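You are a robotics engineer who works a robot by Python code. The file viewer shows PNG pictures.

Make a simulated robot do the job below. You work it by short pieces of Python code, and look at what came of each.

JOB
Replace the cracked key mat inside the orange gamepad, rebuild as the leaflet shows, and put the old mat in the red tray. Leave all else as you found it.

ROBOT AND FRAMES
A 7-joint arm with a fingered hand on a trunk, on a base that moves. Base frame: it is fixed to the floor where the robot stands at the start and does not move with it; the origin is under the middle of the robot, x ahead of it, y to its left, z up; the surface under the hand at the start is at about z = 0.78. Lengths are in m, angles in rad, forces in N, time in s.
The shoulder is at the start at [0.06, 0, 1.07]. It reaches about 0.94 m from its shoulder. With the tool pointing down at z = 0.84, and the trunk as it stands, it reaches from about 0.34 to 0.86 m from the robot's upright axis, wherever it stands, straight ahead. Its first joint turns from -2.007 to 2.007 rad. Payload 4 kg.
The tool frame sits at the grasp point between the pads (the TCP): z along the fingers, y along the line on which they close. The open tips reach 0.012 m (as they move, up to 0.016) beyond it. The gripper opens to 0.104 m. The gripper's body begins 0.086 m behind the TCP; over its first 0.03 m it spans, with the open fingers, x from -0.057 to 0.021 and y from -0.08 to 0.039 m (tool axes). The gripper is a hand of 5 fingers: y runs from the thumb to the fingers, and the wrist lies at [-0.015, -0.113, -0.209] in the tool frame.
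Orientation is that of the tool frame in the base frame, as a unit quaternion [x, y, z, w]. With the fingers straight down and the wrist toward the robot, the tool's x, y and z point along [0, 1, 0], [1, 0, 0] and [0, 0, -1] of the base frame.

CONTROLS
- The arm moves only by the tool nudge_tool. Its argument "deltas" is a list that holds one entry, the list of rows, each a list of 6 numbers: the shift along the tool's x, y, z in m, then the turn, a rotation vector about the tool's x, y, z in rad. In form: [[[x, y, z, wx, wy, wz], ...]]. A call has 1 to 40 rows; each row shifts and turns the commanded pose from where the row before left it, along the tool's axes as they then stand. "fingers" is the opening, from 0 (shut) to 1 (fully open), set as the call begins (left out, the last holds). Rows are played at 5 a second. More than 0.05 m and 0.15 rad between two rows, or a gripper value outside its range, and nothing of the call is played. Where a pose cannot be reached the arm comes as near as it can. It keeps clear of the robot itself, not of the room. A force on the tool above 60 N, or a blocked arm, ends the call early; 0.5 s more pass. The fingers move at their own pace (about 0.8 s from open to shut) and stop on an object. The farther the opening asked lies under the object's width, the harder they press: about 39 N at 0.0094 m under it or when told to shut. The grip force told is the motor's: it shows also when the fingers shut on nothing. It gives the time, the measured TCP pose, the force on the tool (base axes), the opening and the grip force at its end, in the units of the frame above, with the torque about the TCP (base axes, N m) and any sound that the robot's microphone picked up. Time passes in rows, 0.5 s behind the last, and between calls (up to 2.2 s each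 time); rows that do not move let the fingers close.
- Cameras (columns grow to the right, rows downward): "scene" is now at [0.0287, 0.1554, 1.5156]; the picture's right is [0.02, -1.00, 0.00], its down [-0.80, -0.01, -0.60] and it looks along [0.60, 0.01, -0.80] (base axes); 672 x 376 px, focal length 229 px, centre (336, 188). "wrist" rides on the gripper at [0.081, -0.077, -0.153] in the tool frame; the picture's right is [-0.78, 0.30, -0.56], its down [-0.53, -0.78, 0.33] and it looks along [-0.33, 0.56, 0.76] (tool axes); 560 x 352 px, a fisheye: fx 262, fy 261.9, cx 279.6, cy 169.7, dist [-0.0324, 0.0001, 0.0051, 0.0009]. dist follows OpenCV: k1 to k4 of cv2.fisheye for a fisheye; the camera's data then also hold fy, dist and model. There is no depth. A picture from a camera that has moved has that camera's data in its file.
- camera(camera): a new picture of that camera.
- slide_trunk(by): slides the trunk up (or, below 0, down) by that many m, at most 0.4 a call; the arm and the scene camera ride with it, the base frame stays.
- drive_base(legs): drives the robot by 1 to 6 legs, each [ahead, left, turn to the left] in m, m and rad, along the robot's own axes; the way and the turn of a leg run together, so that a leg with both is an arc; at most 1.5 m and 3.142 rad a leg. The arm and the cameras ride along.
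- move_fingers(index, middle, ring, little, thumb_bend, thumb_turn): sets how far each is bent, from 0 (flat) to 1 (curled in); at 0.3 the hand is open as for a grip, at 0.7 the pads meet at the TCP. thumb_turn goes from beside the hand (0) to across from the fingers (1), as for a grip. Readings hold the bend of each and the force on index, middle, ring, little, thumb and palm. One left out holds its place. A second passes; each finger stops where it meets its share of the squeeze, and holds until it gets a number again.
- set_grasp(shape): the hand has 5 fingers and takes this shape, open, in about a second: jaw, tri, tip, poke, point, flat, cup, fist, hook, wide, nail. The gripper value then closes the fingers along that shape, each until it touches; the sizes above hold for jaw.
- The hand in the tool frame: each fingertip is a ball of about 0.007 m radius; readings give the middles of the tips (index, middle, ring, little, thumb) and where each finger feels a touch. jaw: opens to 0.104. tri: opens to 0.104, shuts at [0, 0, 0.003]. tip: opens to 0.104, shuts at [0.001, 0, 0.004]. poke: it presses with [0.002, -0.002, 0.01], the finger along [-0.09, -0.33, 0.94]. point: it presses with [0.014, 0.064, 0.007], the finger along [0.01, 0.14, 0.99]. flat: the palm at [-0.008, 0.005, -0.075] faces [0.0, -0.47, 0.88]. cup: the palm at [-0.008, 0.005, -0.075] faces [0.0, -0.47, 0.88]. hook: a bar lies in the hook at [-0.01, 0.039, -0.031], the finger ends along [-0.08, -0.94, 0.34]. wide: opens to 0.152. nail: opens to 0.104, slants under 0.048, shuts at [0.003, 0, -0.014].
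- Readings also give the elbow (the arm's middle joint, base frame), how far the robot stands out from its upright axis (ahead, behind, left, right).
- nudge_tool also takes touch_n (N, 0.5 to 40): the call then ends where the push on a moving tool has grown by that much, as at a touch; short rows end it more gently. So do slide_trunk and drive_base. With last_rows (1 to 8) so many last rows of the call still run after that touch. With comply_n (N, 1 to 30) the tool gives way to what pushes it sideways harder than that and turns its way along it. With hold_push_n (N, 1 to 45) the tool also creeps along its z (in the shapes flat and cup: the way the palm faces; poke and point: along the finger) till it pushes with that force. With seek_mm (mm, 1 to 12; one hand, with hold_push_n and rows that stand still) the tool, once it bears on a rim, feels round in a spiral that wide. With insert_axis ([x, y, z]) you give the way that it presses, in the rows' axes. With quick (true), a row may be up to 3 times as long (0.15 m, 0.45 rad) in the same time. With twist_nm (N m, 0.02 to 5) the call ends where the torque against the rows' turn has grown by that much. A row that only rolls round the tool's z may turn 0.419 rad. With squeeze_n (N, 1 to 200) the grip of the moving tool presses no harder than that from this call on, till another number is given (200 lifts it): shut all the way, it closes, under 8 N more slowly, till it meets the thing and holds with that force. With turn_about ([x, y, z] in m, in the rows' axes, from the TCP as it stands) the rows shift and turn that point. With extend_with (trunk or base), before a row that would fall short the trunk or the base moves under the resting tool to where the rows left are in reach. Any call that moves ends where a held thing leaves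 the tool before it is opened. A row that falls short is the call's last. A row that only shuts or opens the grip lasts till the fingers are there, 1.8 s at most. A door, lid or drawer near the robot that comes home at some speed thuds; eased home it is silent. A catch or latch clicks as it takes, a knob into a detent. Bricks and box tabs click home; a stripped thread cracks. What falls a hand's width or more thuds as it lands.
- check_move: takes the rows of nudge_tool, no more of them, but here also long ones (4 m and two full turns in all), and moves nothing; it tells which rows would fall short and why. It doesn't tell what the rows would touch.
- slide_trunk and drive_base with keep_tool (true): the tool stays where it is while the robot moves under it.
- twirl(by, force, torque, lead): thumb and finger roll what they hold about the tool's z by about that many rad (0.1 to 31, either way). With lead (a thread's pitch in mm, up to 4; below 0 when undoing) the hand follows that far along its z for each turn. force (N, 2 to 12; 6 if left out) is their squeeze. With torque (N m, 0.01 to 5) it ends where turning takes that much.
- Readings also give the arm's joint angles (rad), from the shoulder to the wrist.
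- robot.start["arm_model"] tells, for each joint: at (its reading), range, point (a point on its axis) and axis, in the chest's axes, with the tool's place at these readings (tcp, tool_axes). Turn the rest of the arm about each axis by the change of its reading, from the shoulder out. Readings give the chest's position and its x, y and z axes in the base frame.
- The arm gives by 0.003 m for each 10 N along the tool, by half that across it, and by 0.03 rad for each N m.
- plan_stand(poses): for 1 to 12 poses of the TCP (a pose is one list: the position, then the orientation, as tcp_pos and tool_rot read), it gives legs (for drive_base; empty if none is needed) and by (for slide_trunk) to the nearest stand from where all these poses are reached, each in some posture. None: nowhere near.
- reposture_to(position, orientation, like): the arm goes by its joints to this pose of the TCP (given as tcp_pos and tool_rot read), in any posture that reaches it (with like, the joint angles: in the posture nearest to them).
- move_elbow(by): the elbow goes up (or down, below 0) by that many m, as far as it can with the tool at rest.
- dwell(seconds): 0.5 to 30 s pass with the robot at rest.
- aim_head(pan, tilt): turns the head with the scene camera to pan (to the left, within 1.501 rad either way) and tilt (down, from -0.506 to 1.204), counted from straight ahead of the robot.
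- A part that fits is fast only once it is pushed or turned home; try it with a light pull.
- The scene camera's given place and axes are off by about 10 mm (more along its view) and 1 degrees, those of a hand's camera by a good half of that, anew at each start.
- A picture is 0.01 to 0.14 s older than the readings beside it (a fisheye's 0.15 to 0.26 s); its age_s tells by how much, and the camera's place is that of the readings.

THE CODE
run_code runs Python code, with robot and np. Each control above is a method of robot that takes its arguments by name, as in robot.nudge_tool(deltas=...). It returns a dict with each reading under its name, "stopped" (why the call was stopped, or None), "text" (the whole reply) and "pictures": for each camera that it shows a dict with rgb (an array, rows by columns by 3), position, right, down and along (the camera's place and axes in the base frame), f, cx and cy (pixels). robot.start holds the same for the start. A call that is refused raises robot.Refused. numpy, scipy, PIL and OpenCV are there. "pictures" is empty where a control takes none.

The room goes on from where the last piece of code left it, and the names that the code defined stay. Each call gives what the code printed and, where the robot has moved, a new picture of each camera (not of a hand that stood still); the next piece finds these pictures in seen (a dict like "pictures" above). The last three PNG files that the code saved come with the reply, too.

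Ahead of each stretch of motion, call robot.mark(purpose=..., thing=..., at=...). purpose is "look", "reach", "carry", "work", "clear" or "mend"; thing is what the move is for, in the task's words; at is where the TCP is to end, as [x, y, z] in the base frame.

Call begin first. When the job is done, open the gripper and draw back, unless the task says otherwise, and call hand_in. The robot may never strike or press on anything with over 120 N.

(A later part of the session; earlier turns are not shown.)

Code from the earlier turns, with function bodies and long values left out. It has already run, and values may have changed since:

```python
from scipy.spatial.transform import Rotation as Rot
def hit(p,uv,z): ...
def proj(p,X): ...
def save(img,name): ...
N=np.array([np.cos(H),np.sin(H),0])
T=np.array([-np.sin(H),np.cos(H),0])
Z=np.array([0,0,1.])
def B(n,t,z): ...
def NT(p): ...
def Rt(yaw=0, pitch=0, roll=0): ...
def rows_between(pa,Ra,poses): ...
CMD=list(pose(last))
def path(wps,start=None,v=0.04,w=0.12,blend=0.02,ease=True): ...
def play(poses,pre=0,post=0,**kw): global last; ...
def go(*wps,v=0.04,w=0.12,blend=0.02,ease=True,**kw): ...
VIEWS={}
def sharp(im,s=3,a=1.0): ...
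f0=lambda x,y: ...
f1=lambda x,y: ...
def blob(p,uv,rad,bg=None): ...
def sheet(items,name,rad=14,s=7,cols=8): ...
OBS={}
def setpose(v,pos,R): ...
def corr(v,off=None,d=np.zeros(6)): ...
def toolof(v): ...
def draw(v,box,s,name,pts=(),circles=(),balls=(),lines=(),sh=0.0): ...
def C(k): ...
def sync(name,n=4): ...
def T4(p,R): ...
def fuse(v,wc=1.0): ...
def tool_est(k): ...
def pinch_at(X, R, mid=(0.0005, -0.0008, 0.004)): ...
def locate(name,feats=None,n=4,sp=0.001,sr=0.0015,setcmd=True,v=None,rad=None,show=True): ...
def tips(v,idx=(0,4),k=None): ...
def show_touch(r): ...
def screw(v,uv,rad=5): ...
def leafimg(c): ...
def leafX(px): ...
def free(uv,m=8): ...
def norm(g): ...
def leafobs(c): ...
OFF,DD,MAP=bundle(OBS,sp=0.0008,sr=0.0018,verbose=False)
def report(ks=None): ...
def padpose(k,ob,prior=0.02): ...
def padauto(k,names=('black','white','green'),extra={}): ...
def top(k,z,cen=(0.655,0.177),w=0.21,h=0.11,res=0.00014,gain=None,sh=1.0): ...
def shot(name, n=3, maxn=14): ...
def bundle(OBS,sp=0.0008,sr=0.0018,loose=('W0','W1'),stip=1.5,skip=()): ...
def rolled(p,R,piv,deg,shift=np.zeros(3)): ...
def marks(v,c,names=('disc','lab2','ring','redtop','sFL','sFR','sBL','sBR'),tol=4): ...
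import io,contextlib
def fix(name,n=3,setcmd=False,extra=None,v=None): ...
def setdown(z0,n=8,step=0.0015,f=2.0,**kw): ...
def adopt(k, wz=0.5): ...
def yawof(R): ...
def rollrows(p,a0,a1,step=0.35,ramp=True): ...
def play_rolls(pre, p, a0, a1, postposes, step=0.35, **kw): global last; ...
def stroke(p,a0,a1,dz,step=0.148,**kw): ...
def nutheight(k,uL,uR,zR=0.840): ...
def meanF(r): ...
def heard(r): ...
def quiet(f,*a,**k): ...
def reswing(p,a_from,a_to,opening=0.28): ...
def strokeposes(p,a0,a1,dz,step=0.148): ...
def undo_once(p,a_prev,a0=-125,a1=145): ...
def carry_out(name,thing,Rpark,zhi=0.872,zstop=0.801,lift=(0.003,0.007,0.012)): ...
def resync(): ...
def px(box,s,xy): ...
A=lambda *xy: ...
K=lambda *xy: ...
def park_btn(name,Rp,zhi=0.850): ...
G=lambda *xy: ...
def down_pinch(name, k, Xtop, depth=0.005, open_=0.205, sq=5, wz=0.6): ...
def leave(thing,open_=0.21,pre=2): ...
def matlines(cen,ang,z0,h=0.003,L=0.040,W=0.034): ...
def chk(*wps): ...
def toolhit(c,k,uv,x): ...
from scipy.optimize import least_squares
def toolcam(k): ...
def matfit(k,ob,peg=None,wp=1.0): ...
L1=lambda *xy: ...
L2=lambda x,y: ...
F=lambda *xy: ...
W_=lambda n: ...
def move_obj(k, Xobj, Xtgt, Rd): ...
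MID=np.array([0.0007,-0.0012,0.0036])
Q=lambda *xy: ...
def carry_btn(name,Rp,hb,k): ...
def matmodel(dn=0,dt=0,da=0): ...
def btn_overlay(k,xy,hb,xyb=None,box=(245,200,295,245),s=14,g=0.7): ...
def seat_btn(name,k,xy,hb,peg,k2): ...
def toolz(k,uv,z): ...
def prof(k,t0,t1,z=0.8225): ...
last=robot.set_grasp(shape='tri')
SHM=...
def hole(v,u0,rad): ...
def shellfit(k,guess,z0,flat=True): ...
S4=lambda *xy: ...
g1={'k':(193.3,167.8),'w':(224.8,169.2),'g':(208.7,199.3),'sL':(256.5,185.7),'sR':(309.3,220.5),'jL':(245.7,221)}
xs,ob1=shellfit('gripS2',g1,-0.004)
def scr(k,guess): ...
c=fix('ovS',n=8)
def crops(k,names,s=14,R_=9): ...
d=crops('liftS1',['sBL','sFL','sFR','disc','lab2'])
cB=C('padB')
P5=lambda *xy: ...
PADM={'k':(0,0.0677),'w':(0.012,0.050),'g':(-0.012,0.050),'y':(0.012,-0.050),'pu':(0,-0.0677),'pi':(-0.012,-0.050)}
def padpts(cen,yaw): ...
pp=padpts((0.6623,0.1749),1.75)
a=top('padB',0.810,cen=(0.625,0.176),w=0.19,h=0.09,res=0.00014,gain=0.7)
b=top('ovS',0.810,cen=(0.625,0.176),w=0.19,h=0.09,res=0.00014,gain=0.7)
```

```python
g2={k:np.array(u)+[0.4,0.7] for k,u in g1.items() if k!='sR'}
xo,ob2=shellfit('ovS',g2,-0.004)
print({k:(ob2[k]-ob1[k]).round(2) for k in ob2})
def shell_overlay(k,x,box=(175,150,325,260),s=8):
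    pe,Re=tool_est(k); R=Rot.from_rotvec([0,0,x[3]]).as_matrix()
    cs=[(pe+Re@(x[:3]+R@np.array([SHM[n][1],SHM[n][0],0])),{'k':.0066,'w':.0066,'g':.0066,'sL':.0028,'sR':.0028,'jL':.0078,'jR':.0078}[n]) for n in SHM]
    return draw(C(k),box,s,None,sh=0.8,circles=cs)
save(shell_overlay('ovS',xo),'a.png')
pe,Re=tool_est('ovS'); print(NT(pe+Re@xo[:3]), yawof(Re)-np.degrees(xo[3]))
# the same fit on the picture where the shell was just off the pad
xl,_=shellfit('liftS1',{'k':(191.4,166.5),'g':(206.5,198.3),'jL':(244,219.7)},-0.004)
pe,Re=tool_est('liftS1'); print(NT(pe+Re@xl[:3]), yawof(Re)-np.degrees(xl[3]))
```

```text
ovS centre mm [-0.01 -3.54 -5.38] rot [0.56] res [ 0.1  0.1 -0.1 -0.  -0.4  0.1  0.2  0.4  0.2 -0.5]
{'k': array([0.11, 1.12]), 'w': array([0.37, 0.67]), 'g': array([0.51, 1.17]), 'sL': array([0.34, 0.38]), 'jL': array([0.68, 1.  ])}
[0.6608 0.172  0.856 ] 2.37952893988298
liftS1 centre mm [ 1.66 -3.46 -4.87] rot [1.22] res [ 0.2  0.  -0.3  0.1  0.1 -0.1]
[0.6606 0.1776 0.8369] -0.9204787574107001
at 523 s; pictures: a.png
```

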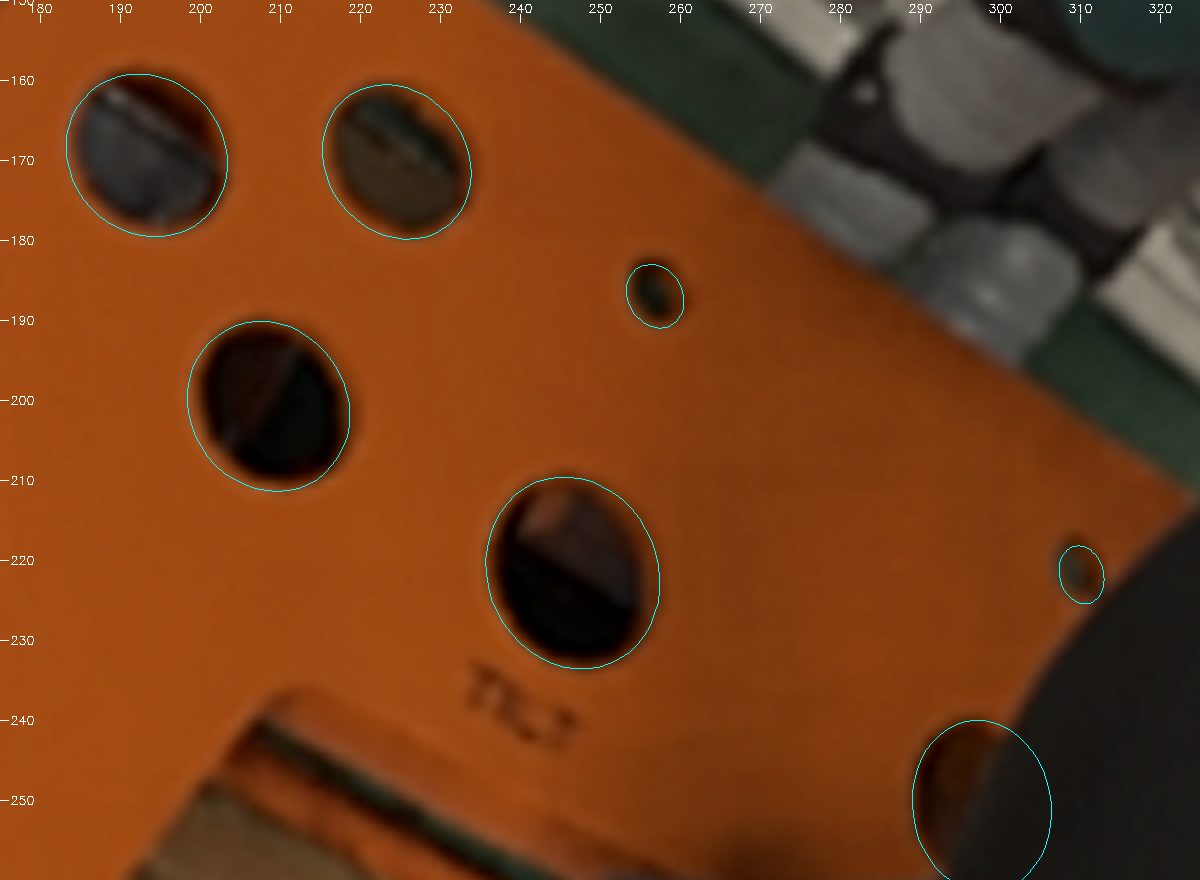

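```python
cg=C('gripS'); Gp=lambda *xy: px((100,120),4.5,xy)
im=draw(cg,(240,165,330,235),12,'a.png',sh=0.8)
for z_ in (0.8386,): print('tops',NT(hit(cg,(264.3,178.8),z_)))
for z_ in (0.826,0.8276): print(z_,NT(hit(cg,(254.4,185.7),z_)),NT(hit(cg,(308.6,219.6),z_)))
def shellfit_z(k,ob,z):
    c=toolcam(k)
    def P(x,n):
        R=Rot.from_rotvec([0,0,x[2]]).as_matrix(); return np.array([x[0],x[1],z])+R@np.array([SHM[n][1],SHM[n][0],0])
    s=least_squares(lambda x: np.concatenate([proj(c,P(x,n))-u for n,u in ob.items()]),[0,0,0],x_scale=[1e-3,1e-3,0.01])
    pe,Re=tool_est(k); print(k,z,(s.x[:2]*1000).round(2),np.degrees(s.x[2]).round(2),'world',NT(pe+Re@np.array([s.x[0],s.x[1],z])),'yaw %.2f'%(yawof(Re)-np.degrees(s.x[2])),'sL',NT(pe+Re@P(s.x,'sL')),'sR',NT(pe+Re@P(s.x,'sR')),s.fun.round(1)); return s.x
ob2['sR']=np.array([309.7,221.5])
for z_ in (-0.005,-0.004,-0.003): shellfit_z('ovS',ob2,z_)
```

```text
tops [0.6775 0.2012 0.8386]
0.826 [0.6764 0.2011 0.826 ] [0.6773 0.1503 0.826 ]
0.8276 [0.6755 0.2016 0.8276] [0.6764 0.1514 0.8276]
ovS -0.005 [-0.07 -3.31] 0.48 world [0.661  0.1719 0.8556] yaw 2.45 sL [0.675  0.1975 0.8556] sR [0.6771 0.1476 0.8555] [ 0.1  0.1 -0.1 -0.  -0.4  0.1  0.1  0.4  0.2 -0.6  0.3  0.1]
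ovS -0.004 [-0.35 -2.86] 0.53 world [0.6615 0.1717 0.8546] yaw 2.40 sL [0.6754 0.1973 0.8546] sR [0.6775 0.1473 0.8545] [ 0.4  0.3 -0.1  0.2 -0.3  0.  -0.   0.4  0.  -0.8 -0.2  0. ]
ovS -0.003 [-0.63 -2.41] 0.58 world [0.662  0.1714 0.8536] yaw 2.35 sL [0.6759 0.197  0.8536] sR [0.678  0.147  0.8535] [ 0.7  0.4 -0.   0.3 -0.1 -0.1 -0.2  0.5 -0.1 -1.  -0.6 -0. ]
at 523 s; pictures: a.png
```

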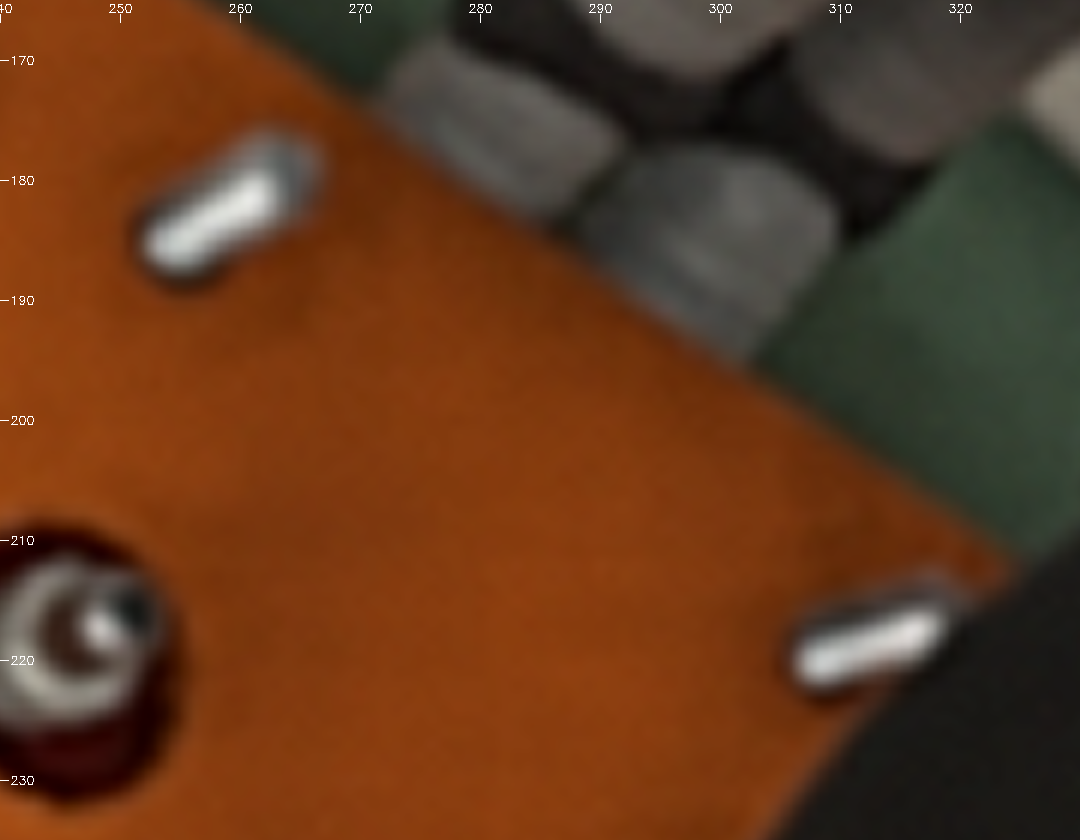

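```python
Rd=Rot.from_rotvec(Z*np.radians(-1.2)).as_matrix()
p1,R1=move_obj('ovS',B(0.6615,0.1717,0.8546),B(0.6622,0.1755,0.8435),Rd); h=CMD[0][2]-p1[2]
r=play([(p1+Z*h*f,R1) for f in (0.8,0.45,0.15,0.0)],post=1)
c=fix('ovS2',n=6)
with contextlib.redirect_stdout(io.StringIO()):
    ex={n:screw(VIEWS['ovS2'],proj(c,MAP[n]),r_) for n,r_ in (('sFL',6),('sFR',5))}
print({n:(u-proj(c,MAP[n])).round(1) for n,u in ex.items()})
x_=np.array([-0.00035,-0.00286,-0.004,np.radians(0.45)])
pe,Re=tool_est('ovS2'); print(NT(pe+Re@x_[:3]),yawof(Re)-0.45)
pp=padpts((0.6622,0.1757),0.9)
im=draw(c,(175,150,325,260),8,None,sh=0.8,circles=[(pp[k],0.002) for k in ('sL','sR','jL')]+[(pp[k],0.0056) for k in 'kwg'])
save((255*(im/255.)**0.6).astype(np.uint8),'a.png')
save(top('ovS2',0.809,cen=(0.625,0.176),w=0.19,h=0.09,res=0.00014,gain=0.7),'b.png')
```

```text
t 524.3 stop None tcp(nt) [0.6657 0.1761 0.8375] F [0.2, 0.2, -0.8] Tq [-0.03, 0.0, -0.05] gap 0.0532 grip 13.9 ff [6.4, 6.8, 0.0, 0.0, 13.9, 0.1]
   meas-cmd mm [-1.1 -2.   2.2] rot [-0.25  0.05  0.22] rows 5
   > touch: [[0.0091, 0.0275, 0.0041], [-0.009, 0.0277, 0.0043], -, -, [-0.0003, -0.0315, 0.0031]]
ovS2 tool [0.6658 0.1766 0.8379] est-cmd mm [-1.02 -1.41  2.64] deg [ 0.13 -0.17 -0.33] n 8 rms 0.20 {'disc': np.float64(0.1), 'sFL': np.float64(0.2), 'sBL': np.float64(0.2)}
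{'sFL': array([0.1, 0.4]), 'sFR': array([0.5, 3.1])}
[0.6629 0.1762 0.8419] 1.0914290565353615
at 524 s; pictures: scene, wrist, a.png, b.png
```

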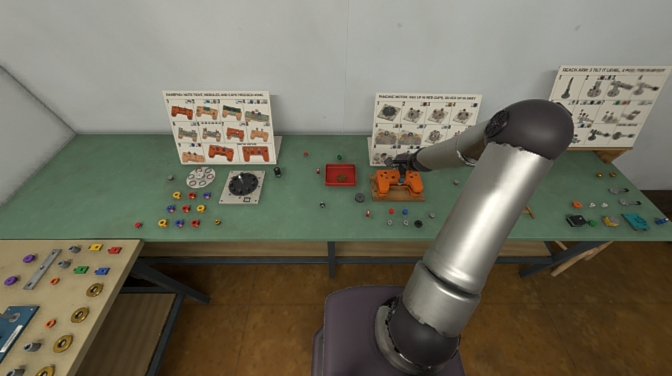

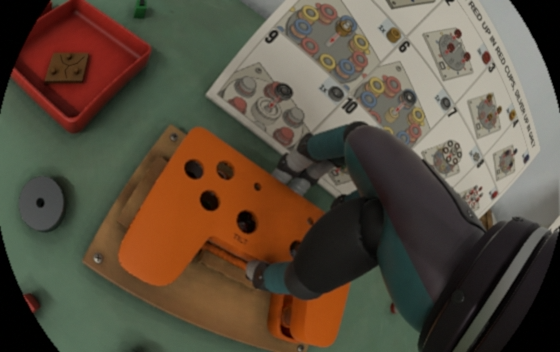

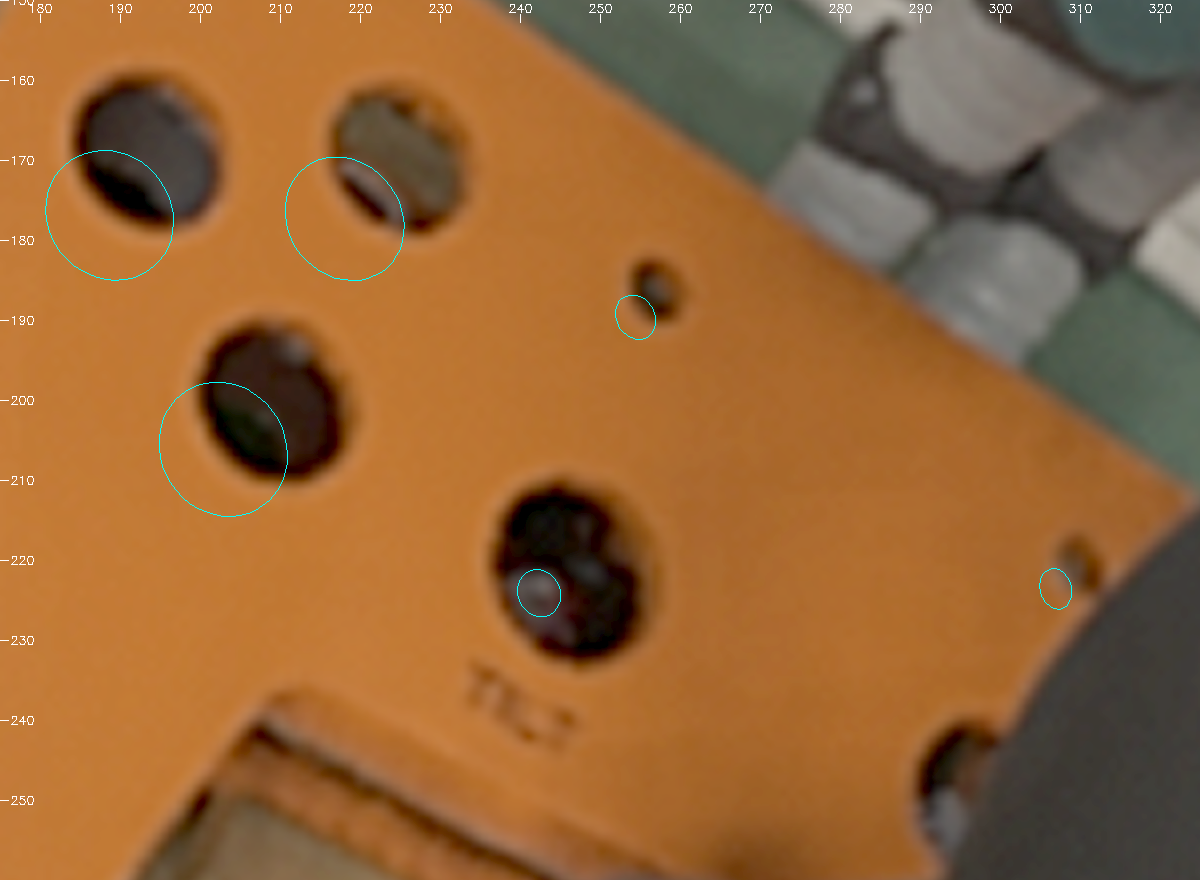

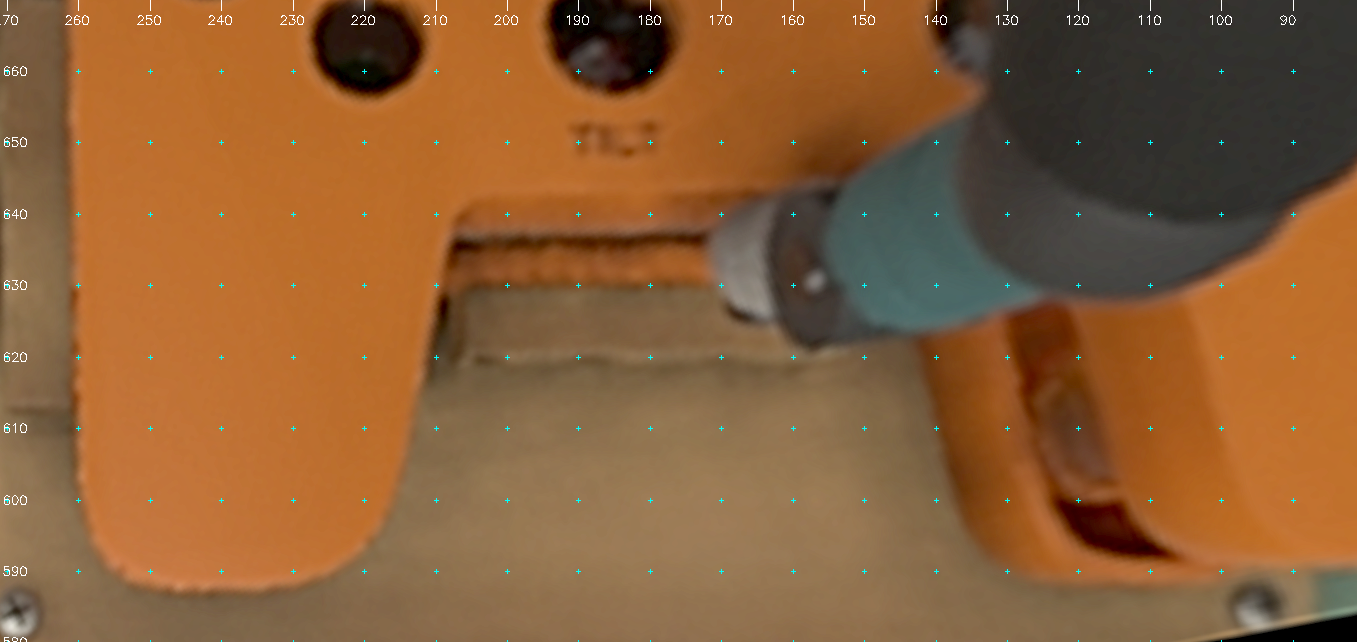

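```python
p=CMD[0]+B(-0.0006,-0.0006,0); R=CMD[1].copy()
r=play([(p-Z*x,R) for x in [0.0003]+list(0.0003+0.0016*np.arange(1,13))],touch_n=2.5); show_touch(r)
if r['stopped']: CMD[0]=np.array([p[0],p[1],r['tcp_pos'][2]-0.001])
c=fix('ovS3',n=6)
im=draw(c,(100,110,380,352),4.3,None,sh=0.8)
save((255*(im/255.)**0.8).astype(np.uint8),'a.png')
```

```text
t 526.6 stop stopped in row 9: the force on the tool changed by as much as was asked; the commanded pose now lies on the row's line, as far along as the tool got tcp(nt) [0.6646 0.1757 0.827 ] F [0.3, -0.1, 0.6] Tq [0.03, -0.01, 0.02] gap 0.0532 grip 13.6 ff [6.5, 6.9, 0.0, 0.0, 13.6, 0.0]
   meas-cmd mm [0. 0. 0.] rot [-0.18  0.14  0.06] rows 13
   > touch: [[0.0074, 0.0283, 0.0044], [-0.0095, 0.0282, 0.0044], -, -, [-0.0001, -0.032, 0.0034]]
   > stopped in row 9: the force on the tool changed by as much as was asked; the commanded pose now lies on the row's line, as far along as the tool got
   fingertips: [[0.0088, 0.0336, 0.0036], [-0.0084, 0.0332, 0.0037], [-0.027, -0.0036, -0.0658], [-0.0375, -0.0054, -0.0704], [-0.0006, -0.0375, 0.003]]
   touch: [[0.0074, 0.0283, 0.0044], [-0.0095, 0.0282, 0.0044], -, -, [-0.0001, -0.032, 0.0034]]
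ovS3 tool [0.6652 0.1766 0.8276] est-cmd mm [-0.98 -0.83  1.64] deg [ 0.15 -0.12 -0.27] n 8 rms 0.18 {'disc': np.float64(0.1), 'sFL': np.float64(0.2), 'sBL': np.float64(0.2)}
at 527 s; pictures: scene, wrist, a.png
```

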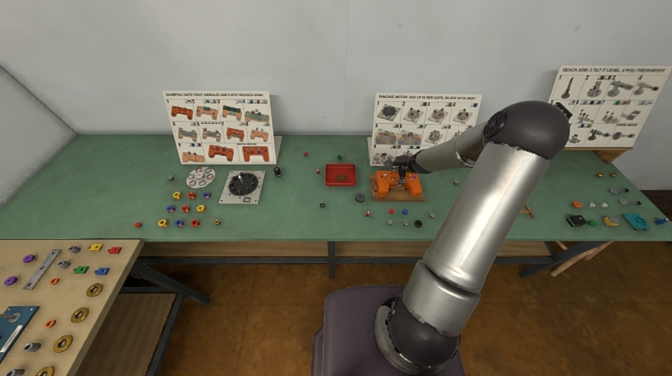

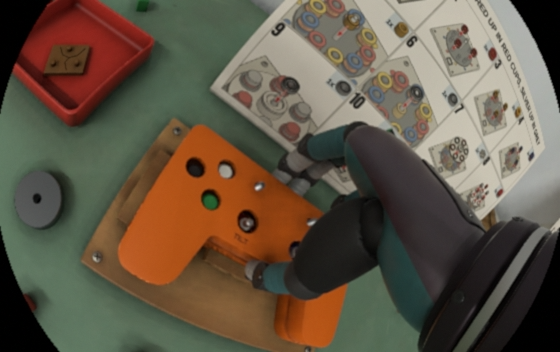

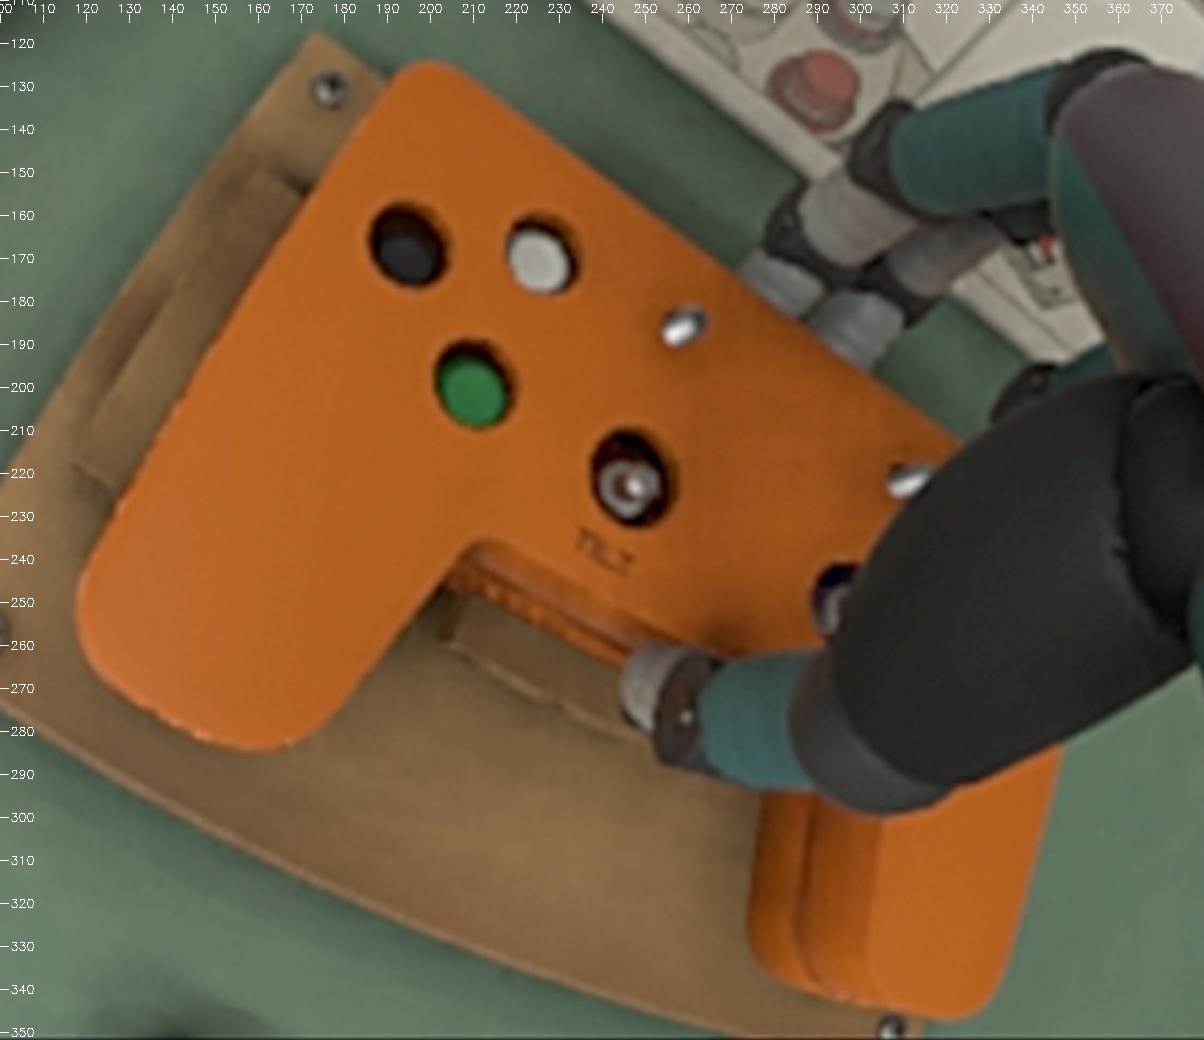

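```python
Rd=Rot.from_rotvec(Z*np.radians(0.65)).as_matrix(); X=B(0.6623,0.176,0.831)
p,R=move_obj('ovS3',X,X+B(-0.0002,0,0.0004),Rd)
r=play([(p-Z*x,R) for x in [0.0]+list(0.0011*np.arange(1,9))],touch_n=3.0); show_touch(r)
if r['stopped']: CMD[0]=np.array([p[0],p[1],r['tcp_pos'][2]-0.001])
c=fix('ovS4',n=6)
im=draw(c,(100,110,380,352),4.3,None,sh=0.8)
save((255*(im/255.)**0.8).astype(np.uint8),'a.png')
```

```text
t 529.0 stop stopped in row 9: the force on the tool changed by as much as was asked; the commanded pose now lies on the row's line, as far along as the tool got tcp(nt) [0.6637 0.1757 0.822 ] F [0.8, 0.5, 0.3] Tq [0.01, 0.01, 0.01] gap 0.0529 grip 14.7 ff [6.4, 7.8, 0.0, 0.0, 14.3, 0.0]
   meas-cmd mm [0. 0. 0.] rot [-0.04 -0.25 -0.11] rows 9
   > touch: [[0.0087, 0.0282, 0.0043], [-0.0092, 0.0275, 0.0044], -, -, [0.0004, -0.0323, 0.0026]]
   > stopped in row 9: the force on the tool changed by as much as was asked; the commanded pose now lies on the row's line, as far along as the tool got
   fingertips: [[0.0088, 0.0336, 0.0036], [-0.0084, 0.0332, 0.0037], [-0.027, -0.0036, -0.0658], [-0.0375, -0.0054, -0.0704], [-0.0006, -0.0375, 0.003]]
   touch: [[0.0087, 0.0282, 0.0043], [-0.0092, 0.0275, 0.0044], -, -, [0.0004, -0.0323, 0.0026]]
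ovS4 tool [0.6647 0.1767 0.8224] est-cmd mm [-1.25 -0.74  1.42] deg [-0.06 -0.05 -0.09] n 8 rms 0.18 {'disc': np.float64(0.1), 'sFL': np.float64(0.3), 'sBL': np.float64(0.2)}
at 529 s; pictures: scene, wrist, a.png
```

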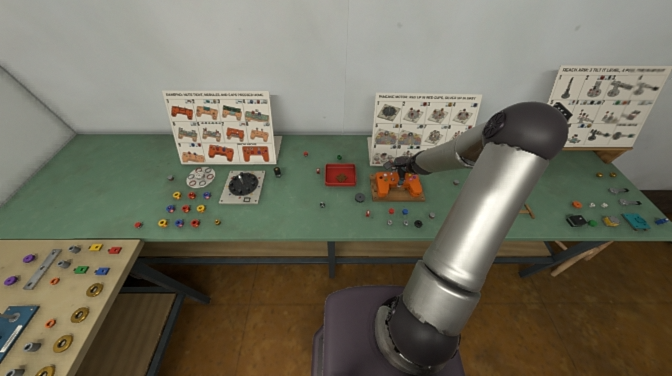

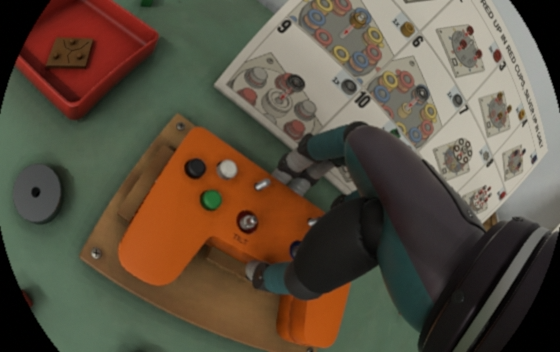

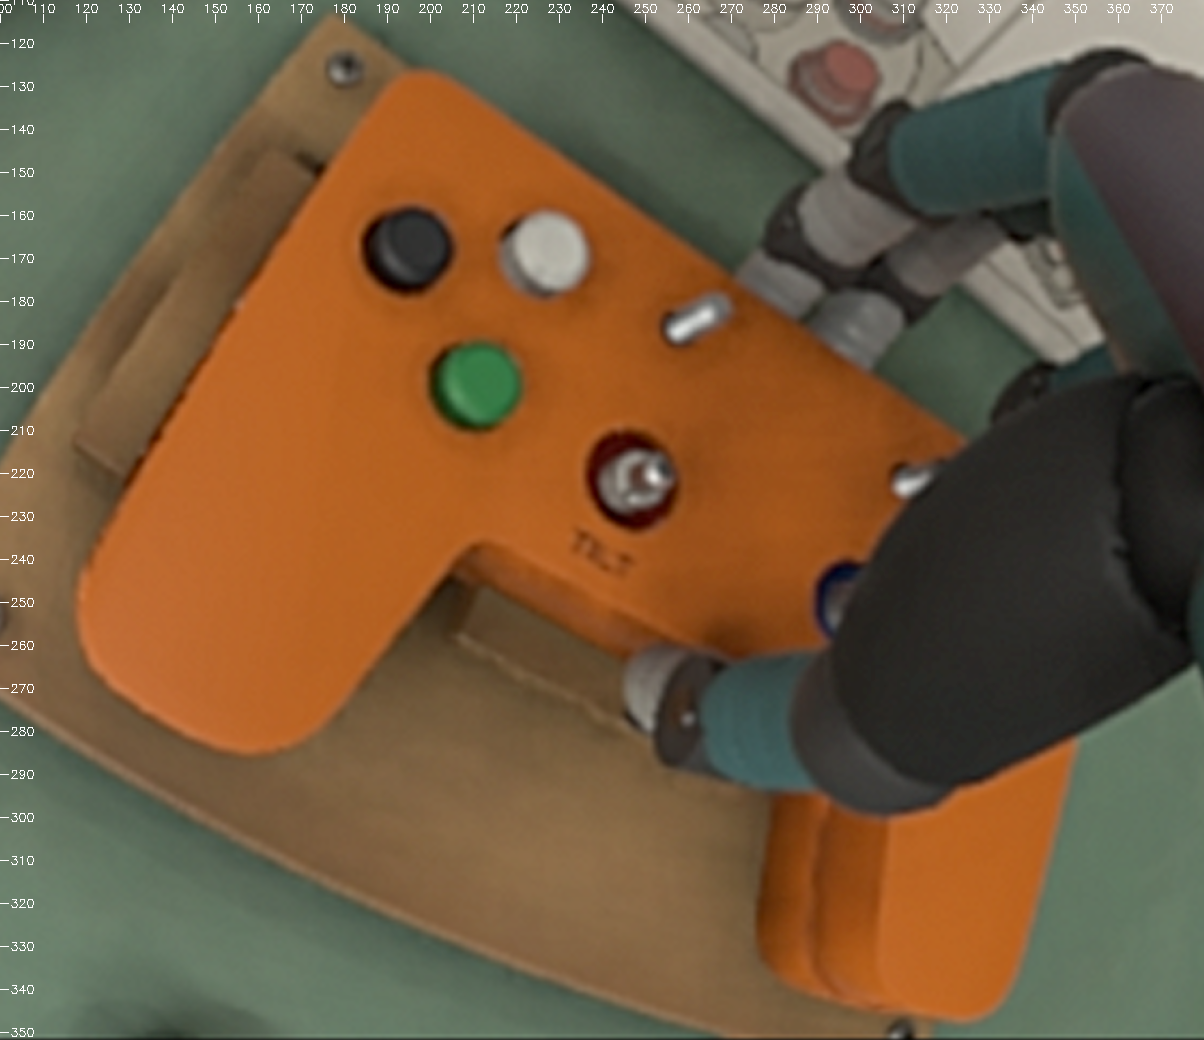

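```python
Rd=Rot.from_rotvec(Z*np.radians(-0.85)).as_matrix(); X=B(0.6621,0.1758,0.827)
p,R=move_obj('ovS4',X,X,Rd)
r=play([(p,R),(p-Z*0.0008,R)],post=2); show_touch(r)
c=fix('ovS5',n=6)
a=top('gripS',0.809,cen=(0.615,0.176),w=0.19,h=0.075,res=0.00014,gain=0.7); b=top('ovS5',0.809,cen=(0.615,0.176),w=0.19,h=0.075,res=0.00014,gain=0.7)
save(np.vstack([a,b]),'b.png')
```

```text
t 529.8 stop None tcp(nt) [0.6636 0.1759 0.822 ] F [0.0, 0.6, 1.1] Tq [0.01, 0.01, 0.0] gap 0.0529 grip 13.7 ff [6.5, 8.0, 0.1, 0.0, 14.1, 0.1]
   meas-cmd mm [-2.4 -1.6  1.8] rot [ 0.02 -0.16  0.18] rows 4
   > mean force: [0.1, 0.92, 0.98]
   > touch: [[0.0076, 0.0273, 0.004], [-0.0091, 0.0282, 0.0037], -, -, [-0.0006, -0.0314, 0.0021]]
   fingertips: [[0.0088, 0.0336, 0.0036], [-0.0084, 0.0332, 0.0037], [-0.027, -0.0036, -0.0658], [-0.0375, -0.0054, -0.0704], [-0.001, -0.0369, 0.0033]]
   touch: [[0.0076, 0.0273, 0.004], [-0.0091, 0.0282, 0.0037], -, -, [-0.0006, -0.0314, 0.0021]]
ovS5 tool [0.6647 0.1769 0.8224] est-cmd mm [-1.32 -0.51  2.24] deg [-0.01 -0.04 -0.22] n 8 rms 0.19 {'disc': np.float64(0.1), 'sFL': np.float64(0.3), 'sBL': np.float64(0.2)}
at 530 s; pictures: scene, wrist, b.png
```

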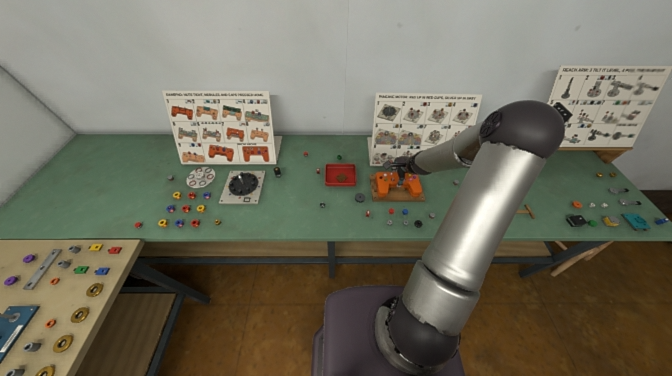

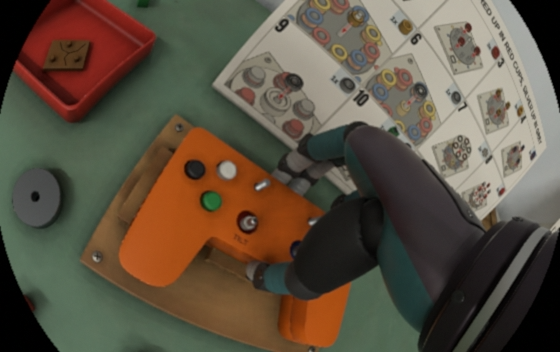

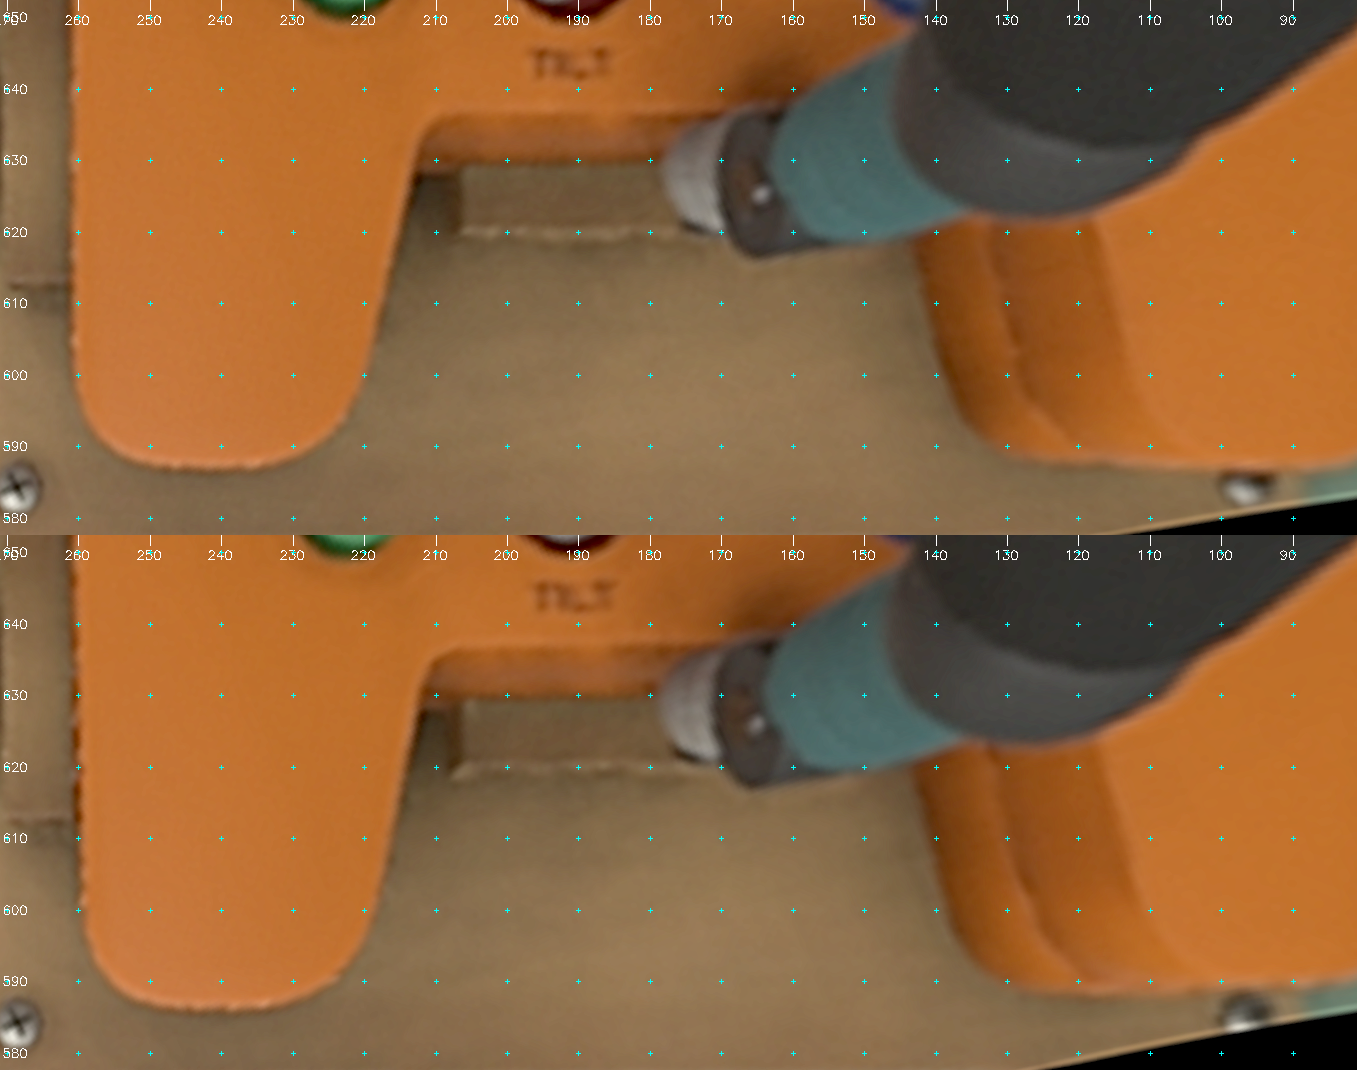

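```python
for k in ['preNL','atNL','tw1','tw2','atNL2','s1','s2','s3','setNL','atNR','s4','s5','setNR']:
    v=VIEWS[k]; r=v['read']
    try: e=NT(tool_est(k)[0]).round(4)
    except: e=None
    print(k,'t',r['time'],'cmd',NT(v['cmd'][0]).round(4),'yaw %.0f'%yawof(v['cmd'][1]),'est',e,'gap',r['finger_gap'],'ff',r['finger forces'],r['joint angles'])
```

```text
preNL t 115.9 cmd [0.6784 0.2028 0.8593] yaw 50 est [0.6777 0.2041 0.8594] gap 0.0301 ff [0.0, 0.1, 0.0, 0.0, 0.1, 0.0] [0.913, 1.129, 1.007, 1.45, -0.414, 0.66, -0.993]
atNL t 117.1 cmd [0.6786 0.203  0.8393] yaw 50 est [0.6799 0.2043 0.8416] gap 0.0301 ff [0.0, 0.1, 0.0, 0.0, 0.0, 0.0] [0.902, 1.164, 0.988, 1.443, -0.424, 0.634, -1.009]
tw1 t 157.1 cmd [0.677  0.1973 0.8435] yaw 50 est [0.6779 0.2    0.8423] gap 0.0179 ff [0.6, 0.0, 0.1, 0.1, 0.1, 0.1] [0.881, 1.121, 0.916, 1.447, -0.283, 0.621, -1.107]
tw2 t 226.9 cmd [0.6774 0.2023 0.847 ] yaw 154 est [0.676  0.2038 0.8478] gap 0.0439 ff [0.0, 0.1, 0.0, 0.0, 0.0, 0.0] [0.375, 1.419, 0.916, 0.553, -0.59, 1.944, -2.601]
atNL2 t 232.4 cmd [0.678  0.2017 0.8423] yaw -110 est [0.6773 0.2022 0.8424] gap 0.0298 ff [0.0, 0.0, 0.0, 0.1, 0.0, 0.1] [-0.59, 1.311, -1.094, 1.175, 0.449, 1.255, 1.676]
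s1 t 241.9 cmd [0.678  0.2017 0.846 ] yaw 130 est [0.6771 0.2025 0.8443] gap 0.0154 ff [5.5, 0.1, 0.1, 0.0, 4.3, 0.0] [0.541, 1.454, 1.157, 0.695, -0.641, 1.778, -2.169]
s2 t 256.3 cmd [0.6777 0.2022 0.8472] yaw 145 est [0.6769 0.2027 0.8466] gap 0.0123 ff [5.8, 0.0, 0.0, 0.1, 5.3, 0.0] [0.463, 1.497, 1.265, 0.59, -0.838, 1.95, -2.381]
s3 t 257.2 cmd [0.6777 0.2022 0.8512] yaw 145 est [0.6771 0.2027 0.8507] gap 0.0123 ff [6.0, 0.1, 0.0, 0.0, 5.3, 0.0] [0.463, 1.491, 1.265, 0.588, -0.834, 1.957, -2.379]
setNL t 263.9 cmd [0.478  0.23   0.7931] yaw 70 est None gap 0.0124 ff [5.3, 0.1, 0.0, 0.1, 5.1, 0.0] [1.337, 1.29, 1.157, 2.009, -0.819, 0.646, -1.087]
atNR t 271.0 cmd [0.6779 0.1519 0.8406] yaw -135 est [0.6779 0.1519 0.8413] gap 0.032 ff [0.0, 0.1, 0.0, 0.0, 0.1, 0.0] [-0.309, 1.295, -0.88, 0.923, 0.305, 1.518, 2.063]
s4 t 340.2 cmd [0.6779 0.1519 0.847 ] yaw 140 est [0.6782 0.1527 0.8447] gap 0.0147 ff [5.1, 0.0, 0.0, 0.0, 5.4, 0.1] [0.503, 1.522, 1.33, 0.489, -0.918, 2.005, -2.419]
s5 t 356.1 cmd [0.6774 0.1534 0.8526] yaw 140 est [0.6776 0.1535 0.8494] gap 0.0114 ff [6.3, 0.0, 0.0, 0.0, 6.1, 0.0] [0.503, 1.513, 1.323, 0.496, -0.908, 2.007, -2.417]
setNR t 361.7 cmd [0.478  0.175  0.7926] yaw 70 est None gap 0.0113 ff [6.2, 0.0, 0.0, 0.1, 6.1, 0.0] [1.428, 1.299, 1.168, 1.909, -0.721, 0.787, -1.292]
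at 530 s; pictures: none, as the robot has not moved
```

```python
p,R=CMD[0].copy(),CMD[1].copy()
robot.mark(purpose='clear',thing='top shell of the orange gamepad',at=list(p+Z*0.04))
r=play([(p+Z*h,R) for h in (0.003,0.011,0.024)],pre=2,fingers=0.72)
Rn1=Rt(40); Xn=B(0.478,0.228,0.7943); pn,_=pinch_at(Xn-Z*0.0035,Rn1,MID)
robot.mark(purpose='reach',thing='left thumb nut',at=list(pn))
r=go((p+Z*0.05,R),(B(0.52,0.22,0.86),Rn1),(pn+Z*0.042,Rn1),v=0.04,w=0.14,blend=0.02)
last=robot.set_grasp(shape='tip')
r=go((pn+Z*0.015,Rn1),v=0.012,post=1,fingers=0.29)
c=fix('preN1',n=6)
t_=tips(c,k='preN1'); print([NT(x[0]) for x in t_])
draw(c,(215,175,315,275),10,'a.png',sh=0.8,circles=[(Xn,0.0092),(Xn,0.0025),(Xn-Z*0.014,0.0092)],balls=t_);
```

```text
t 532.1 stop None tcp(nt) [0.6651 0.1758 0.8424] F [0.5, 0.3, -0.5] Tq [0.01, 0.0, 0.0] gap 0.0751 grip 0.0 ff [0.1, 0.1, 0.0, 0.0, 0.0, 0.1]
   meas-cmd mm [-0.9 -1.6 -1.8] rot [ 0.11 -0.23  0.18] rows 5
t 534.7 stop None tcp(nt) [0.4797 0.2265 0.8369] F [-0.5, 0.6, -0.7] Tq [0.01, 0.0, 0.0] gap 0.0751 grip 0.1 ff [0.2, 0.0, 0.1, 0.0, 0.1, 0.0]
   meas-cmd mm [ 0.3 -1.7  0.5] rot [-0.25 -0.04 -0.11] rows 9
t 537.5 stop None tcp(nt) [0.4791 0.2272 0.8097] F [-0.1, 0.4, -0.3] Tq [0.01, 0.01, -0.02] gap 0.029 grip 0.1 ff [0.1, 0.0, 0.0, 0.0, 0.0, 0.0]
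   meas-cmd mm [-0.3 -1.   0.3] rot [-0.25 -0.04 -0.11] rows 6
preN1 tool [0.4802 0.2285 0.8101] est-cmd mm [0.87 0.27 0.73] deg [ 0.17 -0.16 -0.03] n 3 rms 0.42 {'disc': np.float64(0.3), 'lab2': np.float64(0.4), 'ring': np.float64(0.6)}
[array([0.4926, 0.2409, 0.8075]), array([0.4626, 0.2138, 0.8073])]
at 537 s; pictures: scene, wrist, a.png
```

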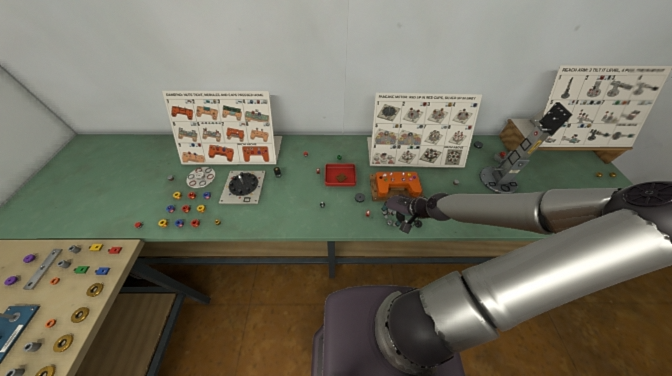

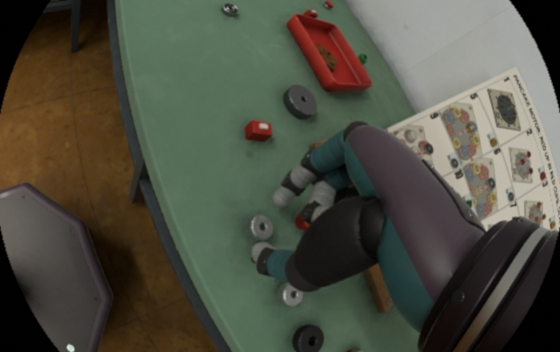

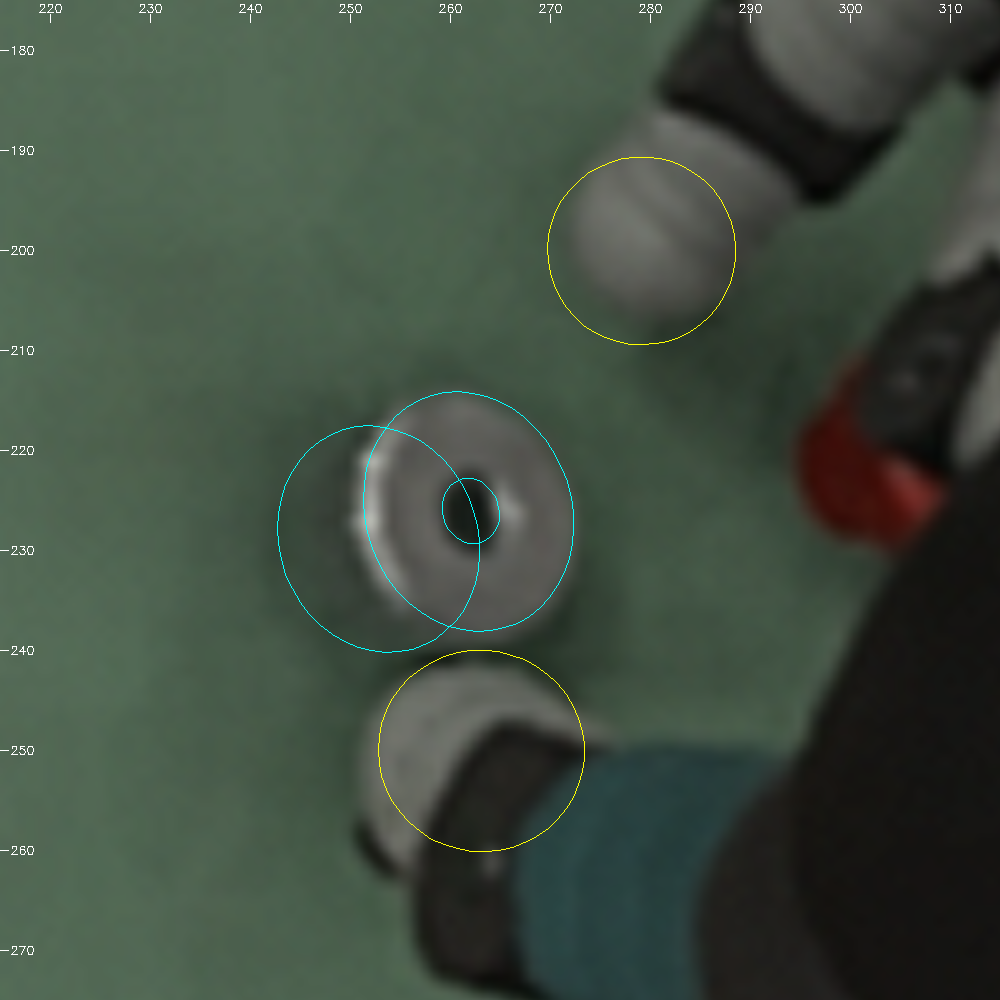

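```python
X=hit(C('preN1'),(262.1,226.6),0.7943); print(NT(X))
r=down_pinch('nut','preN1',X,depth=0.004,open_=0.29,wz=0.7)
r=play([],post=4,fingers=0.0,squeeze_n=6); show_touch(r)
c=fix('gripN1',n=4); hbN=(r['tcp_pos'][2]+tool_est('gripN1')[0][2])/2-0.7803; print(hbN)
im1=draw(c,(245,195,305,255),10,None,sh=0.8)
STUD={'L':B(0.6772,0.2009,0.8386),'R':B(0.6779,0.1509,0.8386)}
def carry_nut(side,Rp,hb,k,thing):
    p,R=CMD[0].copy(),CMD[1].copy()
    tp=STUD[side]+Z*0.005-Rp@np.array([0.0003,-0.0014,hb])
    robot.mark(purpose='carry',thing=thing,at=list(tp-Z*0.012))
    a=p.copy(); a[2]=0.850; b=tp+Z*0.016; m=(p+tp)/2; m[2]=0.875
    Rm=Rt((yawof(R)+yawof(Rp))/2)
    r=play([(p+Z*h,R) for h in (0.003,0.010)]+path([(a,Rt(yawof(R)+15)),(m,Rm),(b,Rp),(tp,Rp)],start=(p+Z*0.010,R),v=0.028,w=0.12,blend=0.012),post=1); show_touch(r)
    return fix(k,n=6)
if min(r['finger forces'][0],r['finger forces'][4])>3:
    c=carry_nut('L',Rt(135),hbN,'ovN1','left thumb nut')
    im2=draw(c,(245,195,305,255),10,None,sh=0.8)
    save(np.hstack([im1,im2]),'a.png')
    pp=padpts((0.6622,0.1757),0.9)
    draw(c,(195,150,345,310),6.5,'b.png',sh=0.8,circles=[(STUD[s],0.002) for s in 'LR']+[(STUD[s]-Z*0.0116,0.0026) for s in 'LR']+[(pp[k],0.002) for k in ('jL','jR')]+[(pp[k],0.0056) for k in 'kwg'])
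```

```text
[0.4778 0.2276 0.7943]
t 538.9 stop None tcp(nt) [0.4768 0.2247 0.7931] F [-0.6, -0.5, 0.0] Tq [0.0, -0.02, -0.02] gap 0.0304 grip 0.1 ff [0.1, 0.0, 0.0, 0.0, 0.1, 0.0]
   meas-cmd mm [-1.5 -2.9 -0.3] rot [-0.22  0.07 -0.11] rows 6
   fingertips: [[0.0008, 0.0215, 0.004], [-0.0088, -0.0036, -0.0471], [-0.0249, -0.0071, -0.0566], [-0.036, -0.0081, -0.061], [0.0001, -0.0231, 0.003]]
t 540.7 stop None tcp(nt) [0.4768 0.2247 0.793 ] F [-0.3, -0.1, -0.3] Tq [0.0, -0.03, 0.05] gap 0.0134 grip 6.0 ff [5.5, 0.0, 0.0, 0.1, 5.5, 0.0]
   meas-cmd mm [-1.5 -2.9 -0.4] rot [-0.25 -0.04 -0.11] rows 4
   > mean force: [-0.07, -0.13, 0.26]
   > touch: [[-0.0004, 0.0104, 0.0042], -, -, -, [0.0, -0.008, 0.0026]]
   fingertips: [[0.0001, 0.0137, 0.0043], [-0.0082, -0.0022, -0.0553], [-0.0249, -0.0072, -0.0634], [-0.0353, -0.0077, -0.0682], [-0.0005, -0.0138, 0.0029]]
   touch: [[-0.0004, 0.0104, 0.0042], -, -, -, [0.0, -0.008, 0.0026]]
gripN1 tool [0.4788 0.2266 0.7934] est-cmd mm [ 0.5  -0.99  0.04] deg [ 0.17 -0.15 -0.08] n 3 rms 0.49 {'disc': np.float64(0.2), 'lab2': np.float64(0.6), 'ring': np.float64(0.6)}
0.012913892712753006
t 545.0 stop None tcp(nt) [0.6771 0.2002 0.856 ] F [-0.6, -0.3, 0.0] Tq [-0.02, 0.01, 0.02] gap 0.0133 grip 5.6 ff [5.4, 0.0, 0.1, 0.1, 5.4, 0.0]
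   meas-cmd mm [ 0.7 -1.9 -0.5] rot [-0.01  0.26  0.28] rows 20
   > touch: [[0.0007, 0.0098, 0.0042], -, -, -, [-0.0001, -0.0076, 0.0031]]
   fingertips: [[0.0001, 0.0137, 0.0043], [-0.0084, -0.0016, -0.0594], [-0.0249, -0.0039, -0.0667], [-0.0374, -0.0053, -0.0708], [-0.0005, -0.0138, 0.0029]]
   touch: [[0.0007, 0.0098, 0.0042], -, -, -, [-0.0001, -0.0076, 0.0031]]
ovN1 tool [0.6747 0.2022 0.8591] est-cmd mm [-1.77  0.11  2.57] deg [ 0.01  0.19 -0.14] n 4 rms 0.45 {'lab2': np.float64(0.6), 'ring': np.float64(0.2), 'sFR': np.float64(0.6), 'sBR': np.float64(0.3)}
at 545 s; pictures: scene, wrist, a.png, b.png
```

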